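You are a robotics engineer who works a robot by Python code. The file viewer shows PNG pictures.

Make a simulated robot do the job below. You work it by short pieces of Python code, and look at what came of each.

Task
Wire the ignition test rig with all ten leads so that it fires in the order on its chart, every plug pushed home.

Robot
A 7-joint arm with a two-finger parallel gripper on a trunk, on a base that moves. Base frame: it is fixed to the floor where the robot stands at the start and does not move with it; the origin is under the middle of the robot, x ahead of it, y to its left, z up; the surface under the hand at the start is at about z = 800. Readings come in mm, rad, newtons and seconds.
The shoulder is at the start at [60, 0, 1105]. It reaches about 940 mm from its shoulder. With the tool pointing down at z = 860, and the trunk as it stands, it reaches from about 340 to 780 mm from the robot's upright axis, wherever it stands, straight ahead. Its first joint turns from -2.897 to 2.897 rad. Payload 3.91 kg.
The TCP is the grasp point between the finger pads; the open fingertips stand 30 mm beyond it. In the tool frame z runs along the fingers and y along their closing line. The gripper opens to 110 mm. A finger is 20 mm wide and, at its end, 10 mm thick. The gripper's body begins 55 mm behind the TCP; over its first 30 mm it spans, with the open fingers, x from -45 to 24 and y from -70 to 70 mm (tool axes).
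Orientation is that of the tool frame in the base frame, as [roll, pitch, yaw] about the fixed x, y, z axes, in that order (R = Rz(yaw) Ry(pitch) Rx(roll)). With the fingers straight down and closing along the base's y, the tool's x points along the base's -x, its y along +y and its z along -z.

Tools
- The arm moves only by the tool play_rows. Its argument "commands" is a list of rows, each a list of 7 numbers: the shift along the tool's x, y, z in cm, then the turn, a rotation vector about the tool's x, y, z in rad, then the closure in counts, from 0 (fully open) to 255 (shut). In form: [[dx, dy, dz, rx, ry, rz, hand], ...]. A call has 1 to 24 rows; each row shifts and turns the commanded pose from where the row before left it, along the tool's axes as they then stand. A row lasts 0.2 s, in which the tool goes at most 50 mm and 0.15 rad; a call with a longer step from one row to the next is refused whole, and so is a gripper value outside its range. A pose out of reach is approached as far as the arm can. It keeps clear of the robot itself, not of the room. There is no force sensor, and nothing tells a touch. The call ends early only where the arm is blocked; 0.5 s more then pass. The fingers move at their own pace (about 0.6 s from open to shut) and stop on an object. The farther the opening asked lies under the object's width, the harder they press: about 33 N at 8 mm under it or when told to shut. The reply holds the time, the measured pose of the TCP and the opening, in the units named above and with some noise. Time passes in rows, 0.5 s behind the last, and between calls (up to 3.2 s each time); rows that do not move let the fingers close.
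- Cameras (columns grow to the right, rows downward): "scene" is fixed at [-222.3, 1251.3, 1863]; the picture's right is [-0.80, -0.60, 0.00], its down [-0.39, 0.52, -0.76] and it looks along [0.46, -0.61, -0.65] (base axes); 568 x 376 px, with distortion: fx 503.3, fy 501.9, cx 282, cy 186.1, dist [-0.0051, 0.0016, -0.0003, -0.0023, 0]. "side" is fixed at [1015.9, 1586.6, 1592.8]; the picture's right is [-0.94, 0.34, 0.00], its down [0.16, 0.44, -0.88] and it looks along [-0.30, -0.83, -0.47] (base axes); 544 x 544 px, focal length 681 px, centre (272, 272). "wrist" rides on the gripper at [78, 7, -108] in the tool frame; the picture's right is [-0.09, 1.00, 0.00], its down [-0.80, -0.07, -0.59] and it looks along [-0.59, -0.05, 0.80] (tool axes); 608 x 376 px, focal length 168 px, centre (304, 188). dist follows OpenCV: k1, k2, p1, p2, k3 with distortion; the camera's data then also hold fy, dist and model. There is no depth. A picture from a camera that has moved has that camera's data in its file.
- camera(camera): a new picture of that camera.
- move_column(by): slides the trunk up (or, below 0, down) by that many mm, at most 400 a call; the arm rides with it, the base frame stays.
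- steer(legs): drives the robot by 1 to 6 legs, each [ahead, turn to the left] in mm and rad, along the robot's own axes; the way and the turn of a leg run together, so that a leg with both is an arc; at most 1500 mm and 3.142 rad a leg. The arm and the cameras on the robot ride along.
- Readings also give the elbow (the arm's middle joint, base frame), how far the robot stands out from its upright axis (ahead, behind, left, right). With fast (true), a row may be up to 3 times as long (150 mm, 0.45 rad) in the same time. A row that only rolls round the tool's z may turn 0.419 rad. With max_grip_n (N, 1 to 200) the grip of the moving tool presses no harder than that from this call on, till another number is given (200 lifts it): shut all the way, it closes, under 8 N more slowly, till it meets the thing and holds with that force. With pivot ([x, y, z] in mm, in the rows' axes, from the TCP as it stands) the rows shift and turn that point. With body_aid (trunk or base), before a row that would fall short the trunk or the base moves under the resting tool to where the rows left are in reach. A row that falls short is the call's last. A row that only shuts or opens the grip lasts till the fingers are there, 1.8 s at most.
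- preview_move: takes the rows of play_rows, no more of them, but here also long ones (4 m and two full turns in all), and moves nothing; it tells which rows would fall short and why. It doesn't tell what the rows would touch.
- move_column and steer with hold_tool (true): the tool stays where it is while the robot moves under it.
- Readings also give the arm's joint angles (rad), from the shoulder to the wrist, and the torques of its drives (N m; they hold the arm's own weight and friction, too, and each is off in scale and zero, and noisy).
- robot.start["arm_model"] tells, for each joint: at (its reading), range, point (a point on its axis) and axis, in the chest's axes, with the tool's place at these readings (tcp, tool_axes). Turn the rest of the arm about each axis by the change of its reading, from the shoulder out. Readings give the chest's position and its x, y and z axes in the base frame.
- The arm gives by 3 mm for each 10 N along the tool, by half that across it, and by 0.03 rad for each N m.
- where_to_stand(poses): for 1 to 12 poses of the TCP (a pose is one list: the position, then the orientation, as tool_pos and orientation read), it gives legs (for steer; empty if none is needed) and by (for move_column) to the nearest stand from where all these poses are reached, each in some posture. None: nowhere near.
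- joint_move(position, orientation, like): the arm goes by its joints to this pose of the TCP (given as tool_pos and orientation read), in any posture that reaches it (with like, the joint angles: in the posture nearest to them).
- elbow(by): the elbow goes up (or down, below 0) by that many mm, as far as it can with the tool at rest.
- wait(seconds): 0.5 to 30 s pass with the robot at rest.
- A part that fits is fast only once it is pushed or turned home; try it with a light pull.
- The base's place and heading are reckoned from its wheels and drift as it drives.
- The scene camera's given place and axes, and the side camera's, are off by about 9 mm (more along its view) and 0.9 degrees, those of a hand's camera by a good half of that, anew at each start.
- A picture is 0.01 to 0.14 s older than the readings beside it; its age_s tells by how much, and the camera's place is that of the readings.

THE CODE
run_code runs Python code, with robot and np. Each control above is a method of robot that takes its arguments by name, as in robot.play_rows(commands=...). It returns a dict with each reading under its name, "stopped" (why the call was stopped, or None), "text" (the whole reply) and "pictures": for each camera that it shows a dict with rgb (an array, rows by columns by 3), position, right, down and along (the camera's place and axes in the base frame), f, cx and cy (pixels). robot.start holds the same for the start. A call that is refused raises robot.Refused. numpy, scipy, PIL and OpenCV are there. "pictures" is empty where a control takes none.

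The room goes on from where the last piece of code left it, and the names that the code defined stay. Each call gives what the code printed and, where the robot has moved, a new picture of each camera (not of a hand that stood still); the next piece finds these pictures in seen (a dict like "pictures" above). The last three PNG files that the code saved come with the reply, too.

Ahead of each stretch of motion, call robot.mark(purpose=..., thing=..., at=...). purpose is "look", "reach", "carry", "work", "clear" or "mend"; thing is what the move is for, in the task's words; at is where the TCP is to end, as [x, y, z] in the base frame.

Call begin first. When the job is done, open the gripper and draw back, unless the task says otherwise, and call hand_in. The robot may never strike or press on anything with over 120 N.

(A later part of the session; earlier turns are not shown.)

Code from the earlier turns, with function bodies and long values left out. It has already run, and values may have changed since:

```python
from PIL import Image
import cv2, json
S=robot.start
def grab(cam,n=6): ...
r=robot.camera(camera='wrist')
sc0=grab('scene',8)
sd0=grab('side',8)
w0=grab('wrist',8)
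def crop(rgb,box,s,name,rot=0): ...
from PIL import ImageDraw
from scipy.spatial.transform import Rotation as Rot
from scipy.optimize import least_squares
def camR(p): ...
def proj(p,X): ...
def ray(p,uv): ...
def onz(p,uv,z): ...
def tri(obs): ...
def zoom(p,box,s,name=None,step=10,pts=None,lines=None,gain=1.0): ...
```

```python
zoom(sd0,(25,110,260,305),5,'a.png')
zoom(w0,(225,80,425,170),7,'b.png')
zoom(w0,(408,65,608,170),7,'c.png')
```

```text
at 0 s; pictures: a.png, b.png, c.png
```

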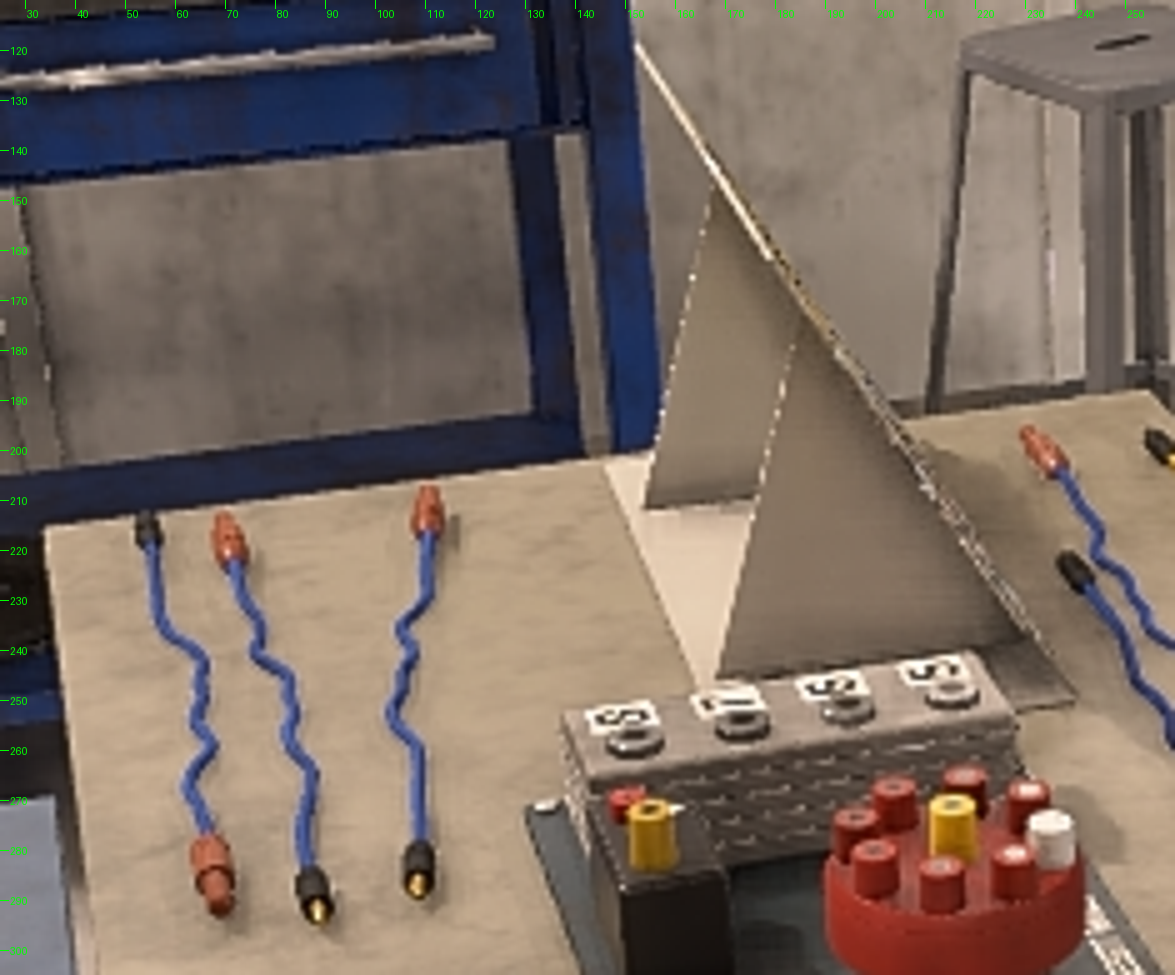

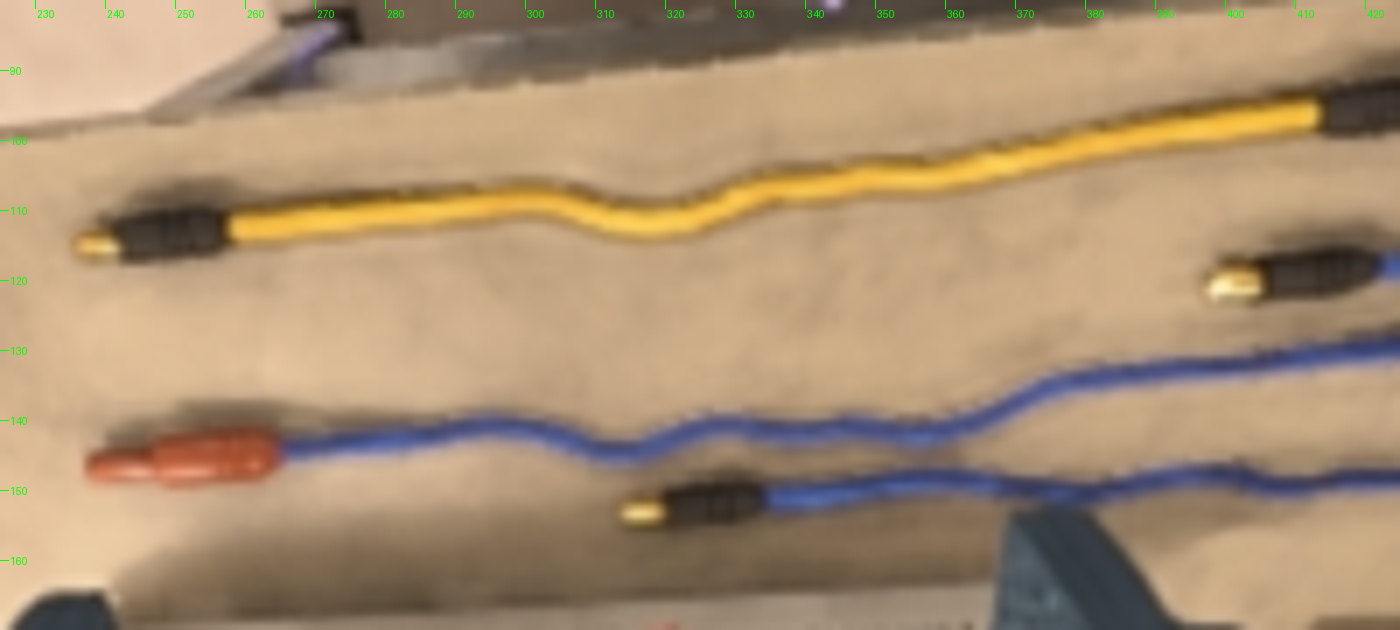

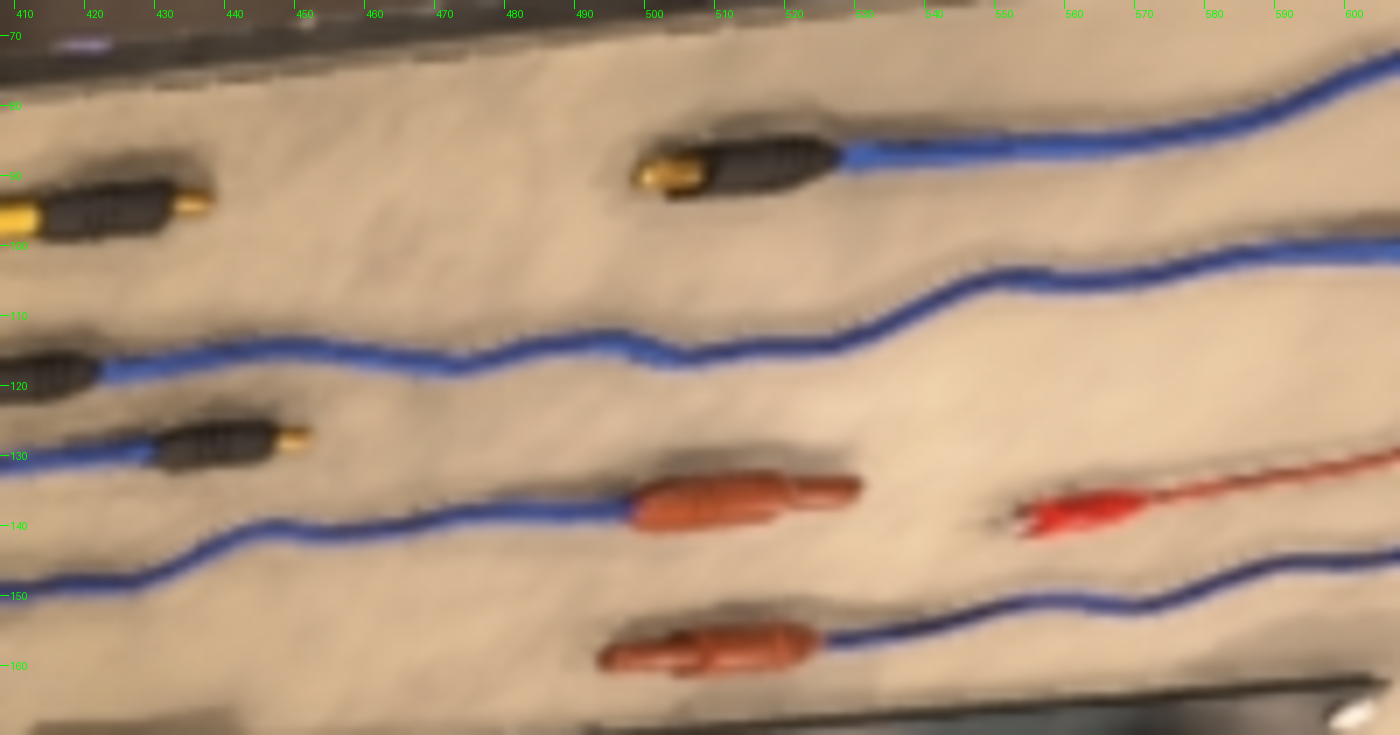

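```python
def Z(box,s): return lambda x,y: np.array([box[0]+x/s,box[1]+y/s])
a=Z((130,115),7); b=Z((120,235),6); c=Z((450,150),8)
a2=Z((130,185),6); a3=Z((200,65),6); b2=Z((220,185),4); b3=Z((25,110),5); c2=Z((225,80),7); c3=Z((408,65),7)
OB={
'T0':(a(713,355),b(691,236),c(615,505)),'T1':(a(642,366),b(647,273),c(645,548)),'T2':(a(587,338),b(560,290),c(580,612)),
'T3':(a(585,296),b(481,269),None),'T4':(a(632,262),b(458,232),c(357,668)),'T5':(a(702,256),b(503,193),c(331,632)),
'T6':(a(755,281),b(587,181),c(388,566)),'T7':(a(761,322),b(664,197),c(509,512)),'TC':(a(671,295),b(573,215),c(506,609)),
'CT':(a(605,166),b(211,222),None),'CP':(a(669,149),b(183,204),None),'V':(a(324,402),b(335,533),c(500,694)),
'W1':(a(457,652),b(900,573),c(1145,350)),'W2':(a(369,602),b(745,600),c(1000,466)),'W3':(a(282,552),b(590,629),c(876,571)),'W4':(a(198,506),b(432,660),c(768,662)),
'W5':(a(1029,210),b(572,78),None),'W6':(a(945,173),b(447,96),None),'W7':(a(864,137),b(321,114),None),'W8':(a(784,103),b(192,136),None),
'b1':(a(417,890),b(1076,827),c(1210,136)),'b2':(a(46,664),b(383,978),None),
'Aot':(a2(816,70),b2(209,457),c3(602,660)),'Aor':(a2(731,142),b2(251,516),c3(820,641)),'Akt':(a2(74,703),b2(626,1036),None),'Akr':(a2(163,627),b2(569,962),None),
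'R1r':(a2(699,270),b2(384,582),c3(1146,500)),'R2t':(a2(208,826),b2(828,1006),None),'R2r':(a2(270,754),b2(765,944),None),
'Bkt':(a2(1158,118),b2(417,355),c3(638,177)),'Bkr':(a2(1099,168),b2(449,392),c3(838,158)),'Bot':(a2(465,758),b2(846,846),None),'Bor':(a2(580,651),b2(770,756),None),
'Ckt':(a3(861,622),None,c2(1210,289)),'Ckr':(a3(814,668),b2(270,268),c3(100,372)),'Cot':(a2(704,443),b2(591,636),None),'Cor':(a2(798,355),b2(532,565),None),
'Dkt':(a3(940,429),None,c2(620,514)),'Dkr':(a3(896,468),b2(90,169),c2(767,498)),'Dot':(a3(434,880),b2(334,476),c3(861,487)),'Dor':(a3(514,806),b2(289,418),c3(632,511)),
'Eot':(a3(1135,315),b2(41,44),c2(87,467)),'Eor':(a3(1084,361),b2(67,77),c2(282,450)),'Ekt':(a3(697,716),b2(272,325),c3(312,436)),'Ekr':(a3(744,675),b2(245,290),c3(153,452)),
'Y1t':(a3(871,714),b2(346,269),c3(212,201)),'Y1r':(a3(919,671),b2(318,238),c3(40,219)),'Y2t':(a3(1224,367),None,c2(76,246)),'Y2r':(a3(1184,402),b2(159,67),c2(230,229)),
'Fkt':(a3(135,415),b3(418,888),None),'Fkr':(a3(198,387),b3(418,843),None),
'Gkt':(a3(67,401),b3(319,915),None),'Gkr':(a3(122,367),b3(308,870),None),'Gor':(a3(490,121),b3(234,562),None),
'Hot':(a3(46,359),b3(220,907),None),'Hor':(a3(120,310),b3(207,836),None),'Hkr':(a3(480,81),b3(151,545),None),
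}
names=list(OB)
cams0=[sc0,sd0,w0]
def adj(p,d):
    q=dict(p); q['position']=p['position']+d[:3]
    M=camR(p)@Rot.from_rotvec(d[3:]).as_matrix().T
    q['right'],q['down'],q['along']=M; return q
X0=np.array([tri([(cams0[i],o) for i,o in enumerate(OB[n]) if o is not None])[0] for n in names])
def res(v):
    cs=[adj(cams0[i],v[6*i:6*i+6]) for i in range(3)]; X=v[18:].reshape(-1,3); r=[]
    for i in range(3):
        idx=[k for k,n in enumerate(names) if OB[n][i] is not None]
        r.append(((proj(cs[i],X[idx])-np.array([OB[names[k]][i] for k in idx]))/0.4).ravel())
        s=[1,1,.55][i]; r.append(v[6*i:6*i+3]/(7*s)); r.append(v[6*i+3:6*i+6]/(0.011*s))
    for k,n in enumerate(names):
        if n[0] in 'ABCDEFGHYR' and len(n)==3: r.append([(X[k,2]-807)/2.0])
    for grp in (['T%d'%i for i in range(8)],['W%d'%i for i in range(1,9)]):
        z=X[[names.index(n) for n in grp],2]; r.append((z-z.mean())/0.3)
    return np.concatenate(r)
s=least_squares(res,np.r_[np.zeros(18),X0.ravel()],loss='soft_l1',x_scale='jac')
print(s.x[:18].reshape(3,6)*[1,1,1,57.3,57.3,57.3], s.cost)
PT={n:s.x[18:].reshape(-1,3)[k] for k,n in enumerate(names)}
cs=[adj(cams0[i],s.x[6*i:6*i+6]) for i in range(3)]
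for n in names: print(n,PT[n].round(1),[np.round(proj(cs[i],PT[n])[0]-o,1) for i,o in enumerate(OB[n]) if o is not None])
for nm,u,v in [('chart top near',a3(522,80),b3(637,45)),('chart bottom near',a3(712,547),b3(1076,703)),('table corner far',a3(478,38),b3(44,527))]:
    print(nm,tri([(cs[0],u),(cs[1],v)]))
print(onz(cs[0],a3(1070,265),801),onz(cs[0],(419,121),800),onz(cs[0],(189,360),800),onz(cs[0],(18,232),800),onz(cs[0],(280,71),800))
```

```text
[[  4.48  -2.29  10.35  -0.19   0.    -0.19]
 [ -4.32   5.29  -2.05  -0.44   0.31   0.06]
 [ -0.03  -0.63 -11.43   0.07  -0.34  -0.22]] 31.129264047820268
T0 [650.1 345.5 911. ] [array([0.1, 0.2]), array([-0.3, -0.1]), array([ 0.1, -0.1])]
T1 [672.2 368.6 911. ] [array([-0.1, -0.3]), array([0.2, 0.1]), array([-0.1,  0. ])]
T2 [704.2 369.7 910.9] [array([-0.1,  0.1]), array([ 0.2, -0.1]), array([-0.1,  0.3])]
T3 [726.8 346.  911. ] [array([ 0. , -0.1]), array([0. , 0.1])]
T4 [727.5 313.5 910.8] [array([ 0.1, -0.1]), array([-0.2, -0.4]), array([0.4, 0. ])]
T5 [704.8 291.3 911. ] [array([-0.1, -0. ]), array([-0. ,  0.1]), array([-0.1, -0.3])]
T6 [672.9 291.5 911. ] [array([-0.2, -0. ]), array([ 0.1, -0.1]), array([-0.1, -0.1])]
T7 [650.  313.9 911. ] [array([-0.2,  0. ]), array([0.1, 0. ]), array([-0.2, -0.2])]
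TC [688.7 330.  918.5] [array([-0.1,  0. ]), array([-0. , -0.1]), array([-0. , -0.1])]
CT [805.2 249.  895.9] [array([-0. ,  0.1]), array([-0. , -0.1])]
CP [807.6 201.3 880.1] [array([ 0. , -0.2]), array([0.1, 0.1])]
V [803.1 441.1 873.2] [array([ 0.3, -0.1]), array([-0.2,  0.1]), array([ 0.2, -0.2])]
W1 [634.9 528.9 875. ] [array([-0., -0.]), array([-0. , -0.1]), array([0.1, 0. ])]
W2 [687.1 528.1 875. ] [array([ 0. , -0.1]), array([0.2, 0. ]), array([-0. ,  0.4])]
W3 [739.2 528.2 875.1] [array([0.2, 0.1]), array([0.1, 0.1]), array([-0. ,  0.3])]
W4 [790.9 528.7 875.1] [array([0.2, 0.2]), array([-0. ,  0.1]), array([0. , 0.2])]
W5 [636.1 131.5 875.1] [array([0. , 0.1]), array([-0.1, -0. ])]
W6 [688.2 131.3 875.1] [array([0.1, 0.2]), array([-0.1, -0. ])]
W7 [739.8 131.1 875.1] [array([0.1, 0.2]), array([-0.1,  0. ])]
W8 [791.8 132.5 875.1] [array([-0. ,  0.3]), array([-0.1, -0.2])]
b1 [599.3 598.  812.1] [array([ 0.1, -0.2]), array([-0. ,  0.1]), array([ 0., -0.])]
b2 [826.8 599.3 812.2] [array([-0. ,  0.3]), array([-0.1, -0.1])]
Aot [550.4 302.9 806.8] [array([ 0.1, -0.2]), array([-0.4,  0.1]), array([ 0.2, -0.4])]
Aor [549.6 376.6 808.7] [array([-0.1, -0.2]), array([0.5, 0.1]), array([-0.2,  0.1])]
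Akt [548.5 821.5 806.9] [array([-0. ,  0.1]), array([-0. , -0.1])]
Akr [549.4 770.1 806. ] [array([-0.1,  0.1]), array([-0. , -0.1])]
R1r [504.6 457.4 805.2] [array([-0.3,  0. ]), array([ 0. , -0.3]), array([-0. , -0.1])]
R2t [456.8 830.7 804.9] [array([-0.2,  0.6]), array([-0.1, -0.4])]
R2r [463.  788.7 806.3] [array([-0. , -0.2]), array([0.1, 0. ])]
Bkt [384.4 222.9 805.1] [array([-0. , -0.4]), array([-0.4,  0.1]), array([ 0.1, -0.3])]
Bkr [385.1 276.9 807. ] [array([0.1, 0. ]), array([0.3, 0. ]), array([-0. ,  0.2])]
Bot [394.  741.8 807.8] [array([0., 0.]), array([-0.,  0.])]
Bor [392.5 670.3 808.6] [array([ 0.1, -0.2]), array([0. , 0.3])]
Ckt [428.7  27.1 806. ] [array([-0.1, -0.2]), array([ 0. , -0.1])]
Ckr [426.8  80.2 806.9] [array([ 0. , -0.2]), array([0.1, 0.1]), array([-0.,  0.])]
Cot [426.2 545.8 808.1] [array([0. , 0.2]), array([-0.1, -0. ])]
Cor [425.9 475.2 809.1] [array([ 0.1, -0. ]), array([-0. ,  0.2])]
Dkt [ 490.8 -170.3  806.1] [array([ 0.1, -0.1]), array([0.1, 0. ])]
Dkr [ 489.9 -116.4  806.2] [array([0.2, 0.1]), array([ 0., -0.]), array([0.1, 0.2])]
Dot [489.3 350.4 808.9] [array([-0.2,  0.1]), array([ 0.5, -0.1]), array([-0.2,  0.1])]
Dor [490.5 277.9 808.5] [array([ 0.1, -0. ]), array([-0.2,  0.1]), array([ 0. , -0.1])]
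Eot [ 454.2 -359.6  807.6] [array([0., 0.]), array([0. , 0.1]), array([-0. ,  0.1])]
Eor [ 454.5 -288.8  807.2] [array([-0.1,  0.3]), array([-0. , -0.1]), array([-0.1,  0. ])]
Ekt [454.6 157.4 807.2] [array([-0.1,  0.3]), array([ 0.1, -0.2]), array([-0.1,  0.1])]
Ekr [454.9 106.9 806.8] [array([ 0.4, -0.5]), array([-0.1,  0.4]), array([ 0.1, -0. ])]
Y1t [379.4  97.4 807.1] [array([-0.1,  0.1]), array([ 0.2, -0.1]), array([-0.1,  0.1])]
Y1r [379.3  47.4 807. ] [array([-0.4, -0.2]), array([0.2, 0. ]), array([-0.1, -0.1])]
Y2t [ 380.9 -338.7  807.1] [array([-0.3, -0. ]), array([-0.1, -0.1])]
Y2r [ 380.9 -288.   806.4] [array([0.4, 0.2]), array([-0.3, -0.2]), array([ 0.2, -0. ])]
Fkt [899.3 122.8 807.9] [array([0.1, 0.1]), array([-0. ,  0.1])]
Fkr [892.4  72.2 805.8] [array([-0.1, -0.2]), array([ 0.1, -0. ])]
Gkt [946.4 134.2 807.5] [array([ 0.1, -0.4]), array([0.1, 0.2])]
Gkr [946.3  83.9 806.2] [array([-0.1, -0.3]), array([0.1, 0. ])]
Gor [ 946.7 -310.9  807.4] [array([0.1, 0.4]), array([-0.1, -0.1])]
Hot [989.6 108.1 806.7] [array([-0., -0.]), array([ 0., -0.])]
Hor [989.6  36.6 808.3] [array([ 0.1, -0.1]), array([-0. ,  0.2])]
Hkr [ 990.  -355.8  806.6] [array([-0. ,  0.4]), array([-0.1, -0.3])]
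chart top near (array([ 713.85,  -16.1 , 1108.03]), [array([ -2.2, -17.9]), array([12.4, 22.3])])
chart bottom near (array([538.51,  15.27, 800.97]), [array([-0. ,  0.4]), array([-0.2, -0.5])])
table corner far (array([1048.21, -431.  ,  794.97]), [array([-0. , -0.1]), array([0.1, 0.1])])
[ 523.24 -399.81  801.  ] [ 353.21 -419.11  800.  ] [338.59 864.75 800.  ] [1046.2   867.78  800.  ] [1042.39 -425.83  800.  ]
at 0 s; pictures: none, as the robot has not moved
```

```python
zoom(sc0,(180,100,568,376),3.4,'a.png',step=20,gain=1.6)
zoom(sd0,(230,0,544,460),2.6,'b.png',step=20,gain=1.3)
zoom(w0,(180,0,608,130),3.2,'c.png',step=20,gain=1.6)
```

```text
at 0 s; pictures: a.png, b.png, c.png
```

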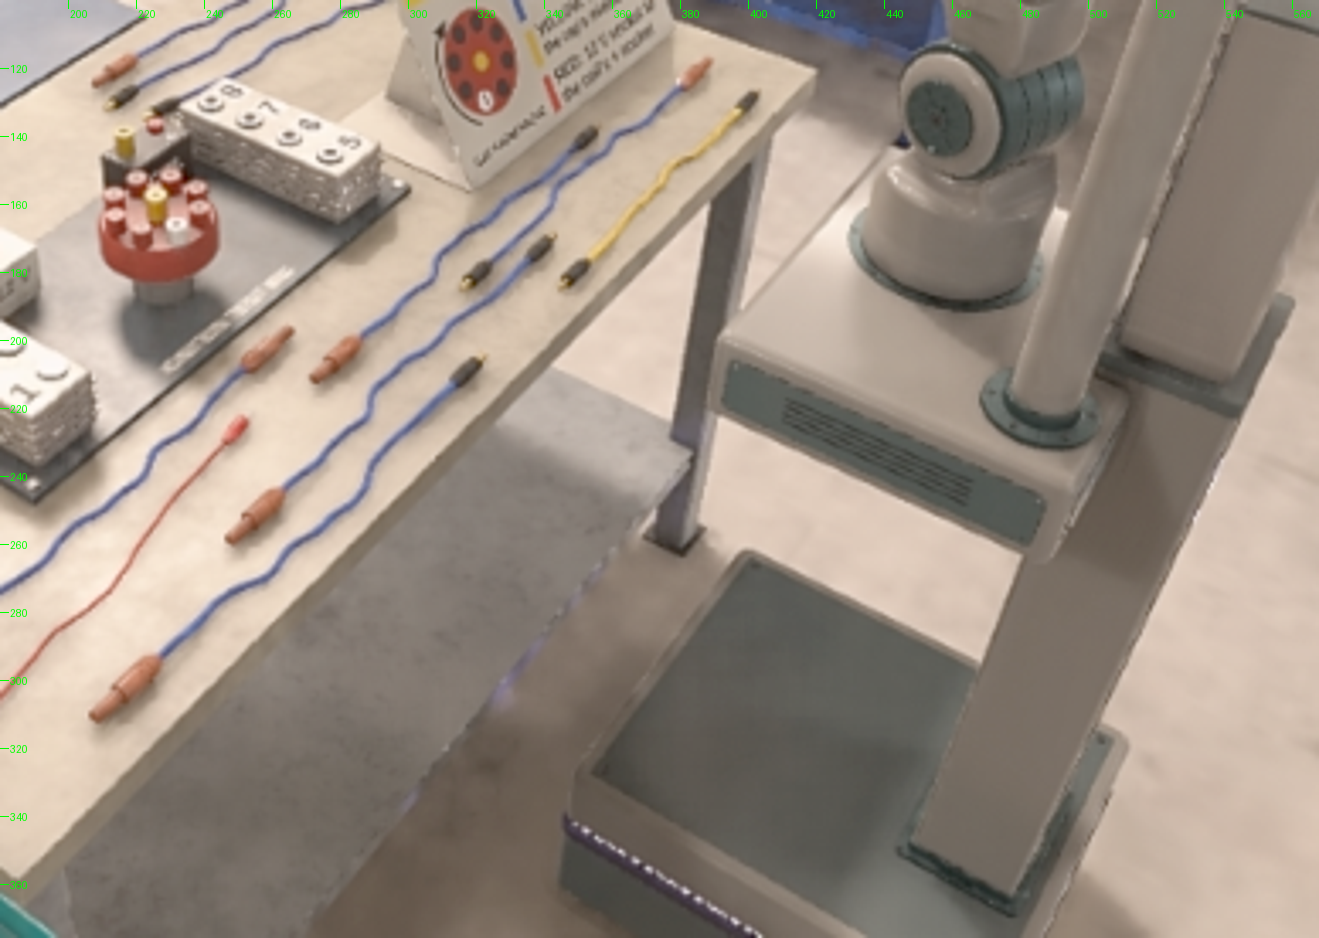

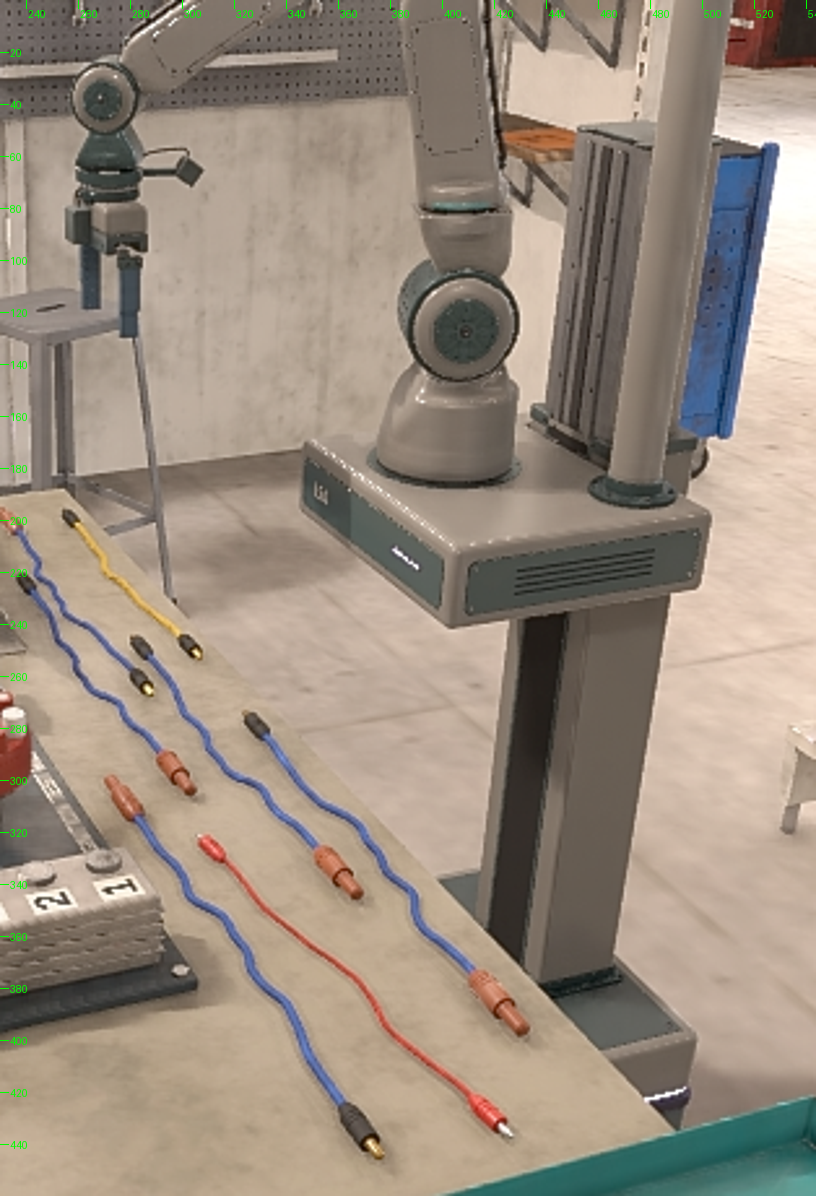

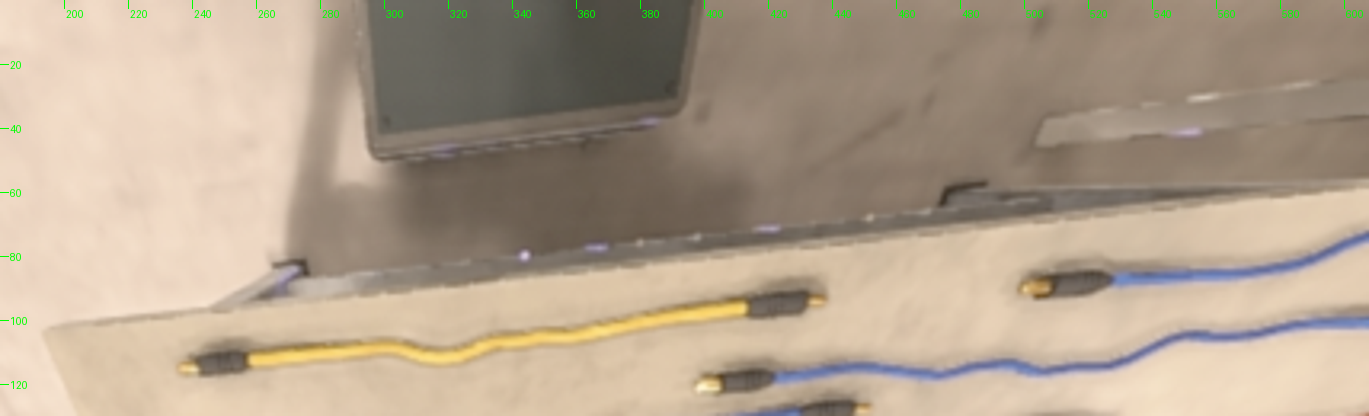

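```python
def ony(p,uv,y):
    d=ray(p,uv); return p['position']+d*(y-p['position'][1])/d[1]
def onx(p,uv,x):
    d=ray(p,uv); return p['position']+d*(x-p['position'][0])/d[0]
SC,SD,W0=cs
print('chart top near',[ony(SC,a3(522,80),y) for y in (10,15,25,35)], proj(SD,ony(SC,a3(522,80),15)))
print('chart top far',tri([(SC,(280+655/9,35+28/9)),(SD,b3(637,45))]))
print('chart base back near',onz(SC,a3(478,420),802), onz(SD,b3(605,455),802), onz(SD,b3(705,690),802))
print('chart base front far',onz(SC,a3(1068,280),802))
print('blue bench corner',tri([(SC,a3(137,237)),(SD,b3(55,797))]))
e=Z((180,100),3.4); f=Z((230,0),2.6); g=Z((180,0),3.2)
print('leg foot',onz(SC,e(680,555),0),onz(SC,e(706,536),0),onz(W0,g(305,263),0),onz(W0,g(945,187),0))
print('shelf corner',[onx(SC,e(690,460),x) for x in (360,375,390)])
print('base corner', tri([(SC,e(747,551)),(W0,g(372,152))]),tri([(SC,e(570,775)),(W0,g(685,106))]))
print('chest corners',tri([(SC,e(720,337)),(SD,f(455,548))]),tri([(SC,e(714,410)),(SD,f(452,626))]))
print('teal', tri([(SC,(83,292)),(SD,(329,479))]), onz(W0,g(1040,130),100))
AM=S['arm_model']; q0=np.array(AM['at']); JP=np.array(AM['point']); JA=np.array(AM['axis']); JA/=np.linalg.norm(JA,axis=1)[:,None]
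RNG=np.array(AM['range']); TCP0=np.array(AM['tcp']); R0=np.array(AM['tool_axes']).T
def fk(q,full=False):
    R=np.eye(3); t=np.zeros(3); pts=[]; ax=[]
    for i in range(7):
        pts.append(R@JP[i]+t); ax.append(R@JA[i])
        Ri=cv2.Rodrigues(JA[i]*(q[i]-q0[i]))[0]
        t=t+R@(JP[i]-Ri@JP[i]); R=R@Ri
    p=R@TCP0+t
    return (p,R@R0,np.array(pts),np.array(ax)) if full else (p,R@R0)
print(fk(np.zeros(7),True))
print([ (a,round(np.linalg.norm(fk([0,0,0,a,0,0,0],True)[2][5]-JP[1]),1)) for a in (0.035,.1,.2,.3,.5,.7,1,2,2.56)])
```

```text
chart top near [array([ 684.98,   10.  , 1061.28]), array([ 681.33,   15.  , 1064.55]), array([ 674.05,   25.  , 1071.11]), array([ 666.76,   35.  , 1077.66])] [[181.82 160.95]]
chart top far (array([ 673.87, -404.84, 1062.17]), [array([0., 0.]), array([-0., -0.])])
chart base back near [730.53  -8.78 802.  ] [ 711.65 -420.11  802.  ] [722.9 -61.2 802. ]
chart base front far [ 514.39 -380.38  802.  ]
blue bench corner (array([1057.94,  -54.17,  796.6 ]), [array([-0. , -0.3]), array([0.2, 0.4])])
leg foot [ 377.23 -356.05    0.  ] [ 364.32 -411.3     0.  ] [ 382.  -359.7    0. ] [374.03 796.26   0.  ]
shelf corner [array([ 360.  , -279.64,  268.51]), array([ 375.  , -319.32,  226.85]), array([ 390.  , -359.  ,  185.19])]
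base corner (array([ 241.49, -207.97,  236.79]), [array([-1.1, -0.2]), array([-0.5, -1.2])]) (array([240.42, 212.57, 245.19]), [array([0.7, 0.2]), array([0.1, 0.7])])
chest corners (array([166.32, 217.68, 941.11]), [array([ 0. , -0.6]), array([0.3, 0.6])]) (array([160.13, 215.22, 857.63]), [array([ 0. , -0.2]), array([0.1, 0.2])])
teal (array([671.25, 901.79, 840.13]), [array([ 0.2, -0.7]), array([0.7, 1. ])]) [307.76 826.44 100.  ]
(array([ 60.03,  -0.04, 935.17]), array([[ 1., -0.,  0.],
       [ 0.,  1.,  0.],
       [-0., -0.,  1.]]), array([[  60.  ,    0.  , -159.9 ],
       [  60.  ,    0.  ,    0.1 ],
       [  60.04,   -0.05,  114.07],
       [  97.77,   -0.02,  380.09],
       [  59.94,   -0.07,  492.17],
       [  60.02,   -0.03,  730.17],
       [  60.02,   -0.03,  800.17]]), array([[ 0.,  0., -1.],
       [ 0.,  1.,  0.],
       [ 0., -0.,  1.],
       [ 0.,  1., -0.],
       [ 0.,  0.,  1.],
       [ 0.,  1., -0.],
       [ 0.,  0.,  1.]]))
[(0.035, np.float64(731.3)), (0.1, np.float64(732.9)), (0.2, np.float64(734.0)), (0.3, np.float64(733.2)), (0.5, np.float64(726.1)), (0.7, np.float64(711.8)), (1, np.float64(677.1)), (2, np.float64(458.7)), (2.56, np.float64(283.1))]
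at 0 s; pictures: none, as the robot has not moved
```

```python
def plane(p,u,v):
    n=np.cross(ray(p,u),ray(p,v)); return n/np.linalg.norm(n), n@p['position']/np.linalg.norm(n)
n1,d1=plane(SC,e(690,462),e(410,800)); n2,d2=plane(W0,g(340,268),g(870,215))
for y in (-200,100,400):
    print(y,np.linalg.solve(np.array([n1[[0,2]],n2[[0,2]]]),[d1-n1[1]*y,d2-n2[1]*y]))
for i in range(4): print(robot.camera(camera='wrist')['pictures']['wrist']['position'])
zoom(w0,(240,30,520,105),5,'a.png',gain=1.5)
def Rtool(head,lean,cam_low=True,roll=0):
    # tool z leans by 'lean' deg from straight down towards the heading; camera (+x) on the low side, or the high side
    h,l=np.radians([head,lean]); u=np.array([np.cos(h),np.sin(h),0]); zz=np.array([0,0,1.])
    z=u*np.sin(l)-zz*np.cos(l); x=-u*np.cos(l)-zz*np.sin(l)
    if not cam_low: x=-x
    R=np.stack([x,np.cross(z,x),z],1)
    return Rot.from_rotvec(u*np.radians(roll)).as_matrix()@R
def rpy(R): return Rot.from_matrix(R).as_euler('xyz')
def ik(p,R,chest,q,it=60,bias=None):
    q=np.array(q,float)
    for k in range(it):
        pp,RR,pts,ax=fk(q,True)
        er=np.r_[(p-chest-pp)/300,Rot.from_matrix(R@RR.T).as_rotvec()]
        if np.abs(er).max()<2e-4: break
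        J=np.vstack([np.cross(ax,pp-pts).T/300,ax.T])
        dq=J.T@np.linalg.solve(J@J.T+1e-3*np.eye(6),er)
        dq*=min(1,0.3/np.abs(dq).max()); q=np.clip(q+dq,RNG[:,0],RNG[:,1])
    return q,np.linalg.norm(er[:3])*300,np.linalg.norm(er[3:])
ch=np.array([110,290,1050.])
for nm,gp,R in [('H',(990,58,805),Rtool(-52,52,False)),('G',(946,100,805),Rtool(-62,42,False)),('F',(895,88,805),Rtool(-95,10,False,-12)),
  ('T3',(727,346,935),Rtool(0,45)),('W4',(791,528,900),Rtool(0,45)),('W8',(791,131,900),Rtool(0,45)),('Ak',(549,785,808),Rtool(90,45,False)),('Bk',(385,260,808),Rtool(-90,45,False)),('back',(470,330,808),Rtool(180,45,False))]:
    p=np.array(gp)-R[:,2]*22
    best=None
    for q7 in (-2,-1,0,1,2):
      for q5 in (-1,0,1):
        r_=ik(p,R,ch,[0,.7,0,1.3,q5,.5,q7])
        if best is None or r_[1]+300*r_[2]<best[1]+300*best[2]-.2: best=r_
    print(nm,best[0],round(best[1],1),round(best[2],3),np.linalg.norm(p-R[:,2]*205-ch-[60,0,0]).round())
```

```text
-200 [380.4  206.85]
100 [383.46 198.27]
400 [386.53 189.7 ]
[ 300.5 -177.6 1218.4]
[ 300.5 -177.6 1218.4]
[ 300.5 -177.6 1218.4]
[ 300.5 -177.6 1218.4]
H [ 0.1   1.46 -0.1   0.55 -0.93  0.68 -1.7 ] 0.0 0.0 723.0
G [ 0.06  1.34 -0.06  0.71 -0.79  0.83 -1.65] 0.0 0.0 711.0
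F [ 0.34  1.49  0.89  0.36 -1.08  1.62 -1.56] 57.6 0.017 793.0
T3 [-0.4   0.45 -0.3   2.19 -0.   -0.25  0.18] 0.0 0.0 403.0
W4 [-0.92  0.8  -0.61  1.78 -0.06 -0.03  0.68] 0.0 0.0 518.0
W8 [ 0.73  0.72  0.52  1.9   0.12 -0.14 -0.58] 0.0 0.0 487.0
Ak [-0.97  0.91 -0.32  1.81 -1.29 -0.77 -2.4 ] 0.0 0.0 512.0
Bk [-0.25  0.71  0.31  2.57 -1.28  0.91  0.3 ] 23.8 0.05 264.0
back [-0.31  0.84 -0.27  1.96  0.25  1.17 -0.16] 0.0 0.0 469.0
at 0 s; pictures: a.png
```

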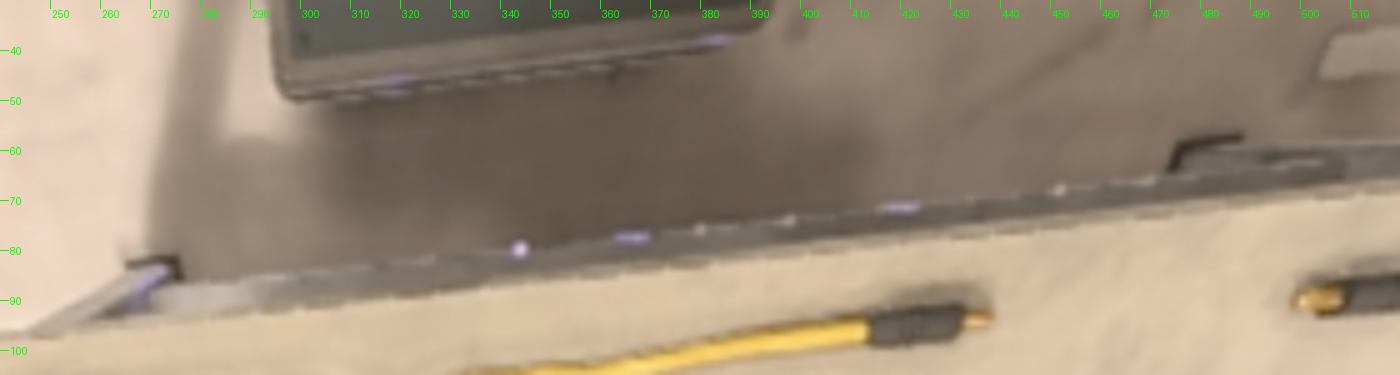

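```python
robot.mark(purpose="reach",thing="red lead's plug",at=[461,787,824])
r=robot.steer(legs=[[0,1.5708],[220,0],[110,-1.5708],[36,0]])
print(r['text'])
```

```text
t: 10.3
tool_pos: [470.5, 124.4, 1110.2]
orientation: [-3.142, 0.0, -3.113]
width: 109.8
joint angles: [0.368, 0.054, -0.162, 2.121, 0.01, 0.967, -0.538]
joint torques: [-0.18, -8.5, 0.84, -7.52, -0.01, -0.02, 0.11]
elbow: [199.6, 276.2, 1480.1]
trunk travel left (down, up): [-550.0, 60.0]
robot x, y, heading: [85.5, 294.2, 0.027]
stands out: [436.0, 255.0, 258.0, 258.0]
chest position: [87.3, 297.3, 1105.1]
chest axes: [[0.9996, 0.0287, -0.0002], [-0.0287, 0.9996, 0.0], [0.0002, 0.0, 1.0]]
at 10 s; pictures: scene, wrist, side
```

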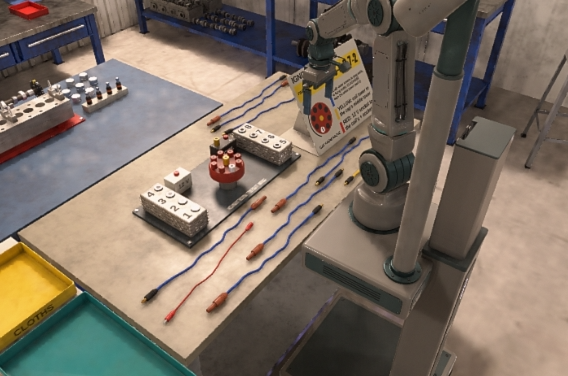

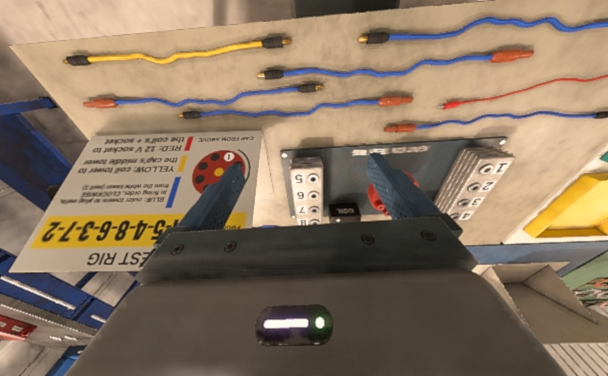

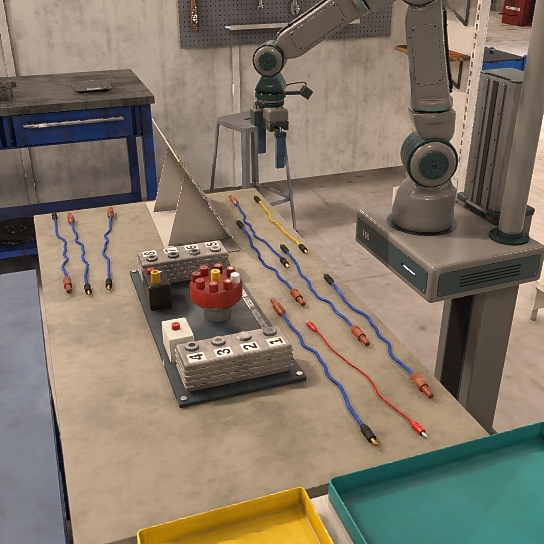

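```python
r1=r
w1=grab('wrist',6)
print({k:v for k,v in w1.items() if k!='rgb'})
print({k:v for k,v in seen['wrist'].items() if k!='rgb'})
def Rof(r): return Rot.from_euler('xyz',r['orientation']).as_matrix()
for rr,w in ((S,w0),(r1,w1)):
    R=Rof(rr); print((w['position']-rr['tool_pos'])@R, camR(w)@R)
zoom(w1,(10,130,270,280),4.5,'a.png',step=0).rotate(180).save('a.png')
zoom(w1,(270,110,530,235),5.5,'b.png')
zoom(w1,(50,10,608,140),2.8,'c.png',step=20)
```

```text
{'position': array([ 391.9,  129. , 1219.1]), 'right': array([ 0.06,  1.  , -0.  ]), 'down': array([ 0.8 , -0.05,  0.59]), 'along': array([ 0.59, -0.03, -0.8 ]), 'f': 168.1, 'cx': 304.0, 'cy': 188.0, 'age_s': 0.118}
{'position': array([ 391.9,  129. , 1219.1]), 'right': array([ 0.06,  1.  , -0.  ]), 'down': array([ 0.8 , -0.05,  0.59]), 'along': array([ 0.59, -0.03, -0.8 ]), 'f': 168.1, 'cx': 304.0, 'cy': 188.0, 'age_s': 0.118}
[  77.51    8.65 -107.96] [[-0.09  1.    0.  ]
 [-0.8  -0.07 -0.59]
 [-0.59 -0.05  0.8 ]]
[  78.44    6.89 -108.9 ] [[-0.09  1.    0.  ]
 [-0.8  -0.07 -0.59]
 [-0.59 -0.05  0.8 ]]
at 10 s; pictures: a.png, b.png, c.png
```

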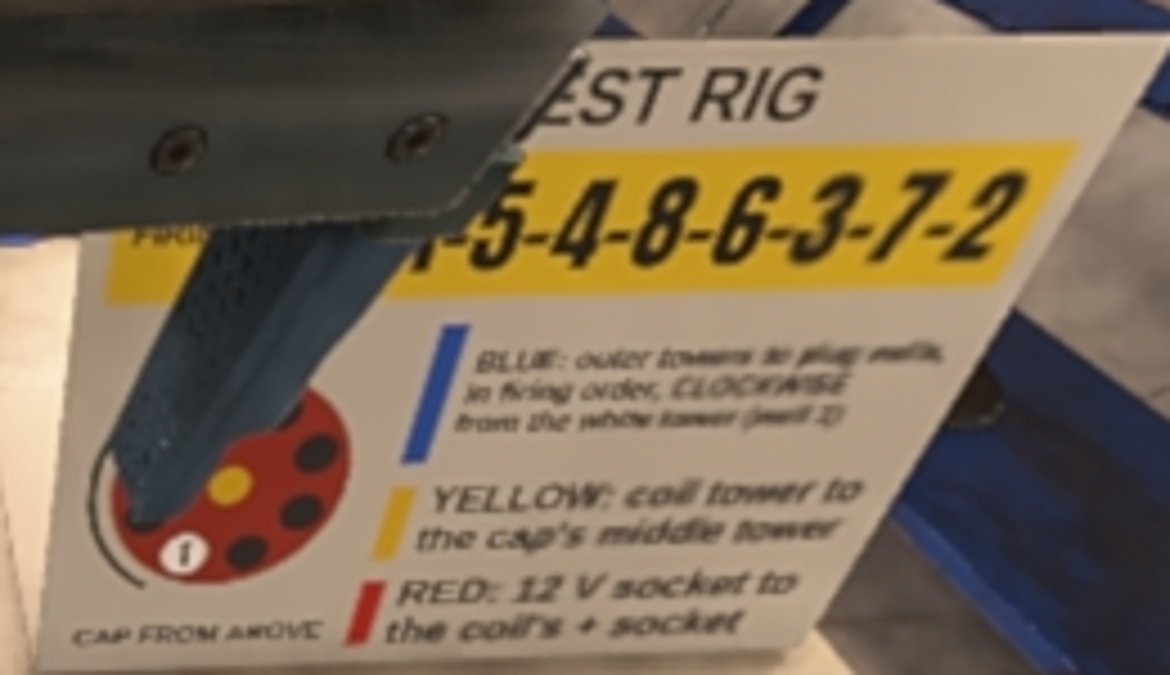

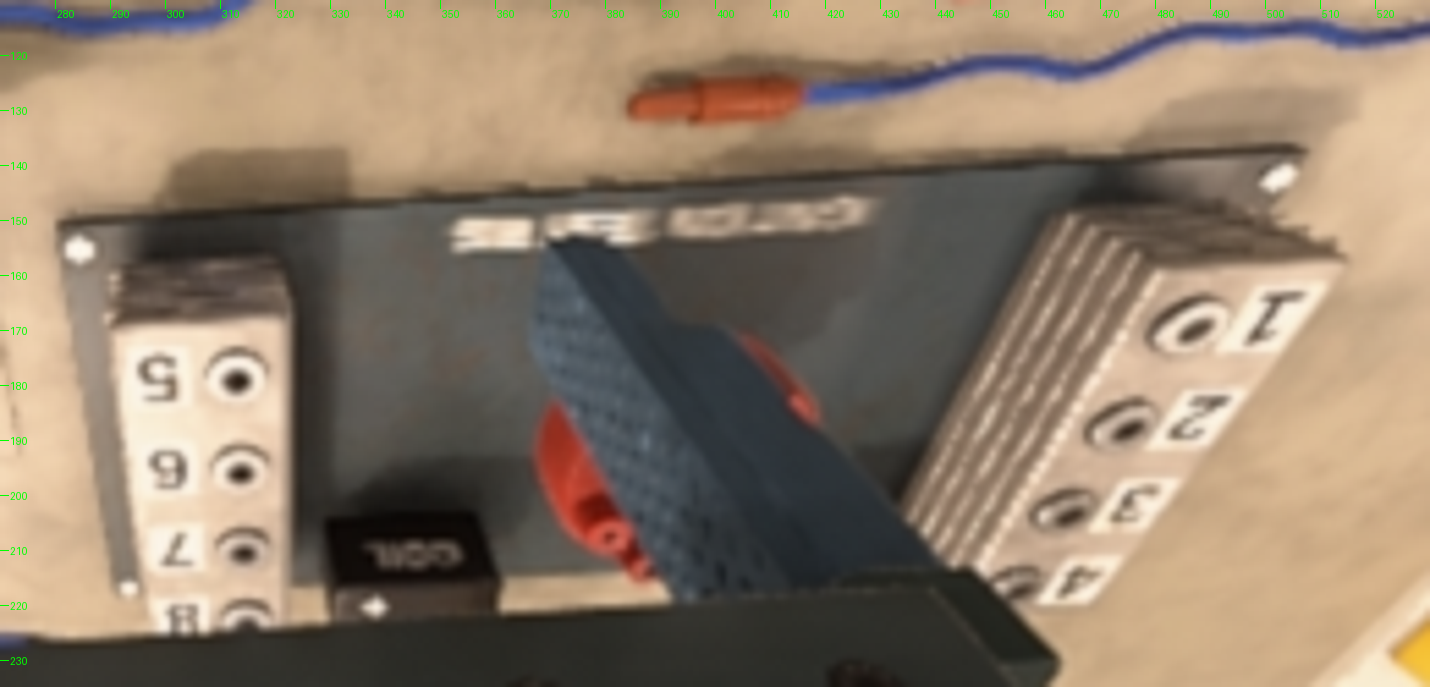

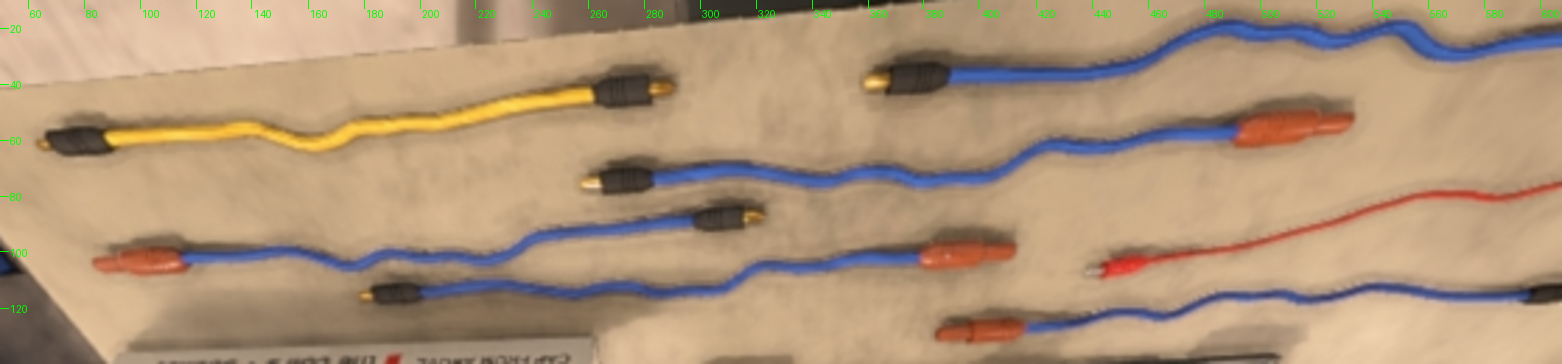

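```python
sd1=grab('side',6); sc1=grab('scene',6)
def TP(r,pts): return np.array(r['tool_pos'])+np.array(pts,float)@Rof(r).T
def boxlines(lo,hi):
    L=[]
    for a in range(3):
        for i in (0,1):
            for j in (0,1):
                p=np.zeros(3); q=np.zeros(3); o=[k for k in range(3) if k!=a]
                p[a]=lo[a]; q[a]=hi[a]
                p[o[0]]=q[o[0]]=(lo,hi)[i][o[0]]; p[o[1]]=q[o[1]]=(lo,hi)[j][o[1]]
                L.append([p,q])
    return L
mod=boxlines([-10,55,0],[10,65,30])+boxlines([-10,-65,0],[10,-55,30])+boxlines([-45,-70,-85],[24,70,-55])
def wp(cam,p): q=dict(cam); q['rgb']=p['rgb']; return q
im1=zoom(sd1,(235,35,325,180),7,None,lines=[proj(SD,TP(r1,l)) for l in mod],pts=proj(SD,TP(r1,[[78,7,-108],[0,0,-205],[0,0,-135]])))
im2=zoom(sd1,(235,35,325,180),7,None,gain=1.3)
im=Image.new('RGB',(im1.width*2,im1.height)); im.paste(im1,(0,0)); im.paste(im2,(im1.width,0)); im.save('a.png')
zoom(sc1,(285,0,375,125),8,'b.png',lines=[proj(SC,TP(r1,l)) for l in mod],gain=1.3)
zoom(w1,(150,140,470,260),4.5,'c.png',lines=[proj(w1,TP(r1,l)) for l in mod],gain=1.4)
```

```text
at 10 s; pictures: a.png, b.png, c.png
```

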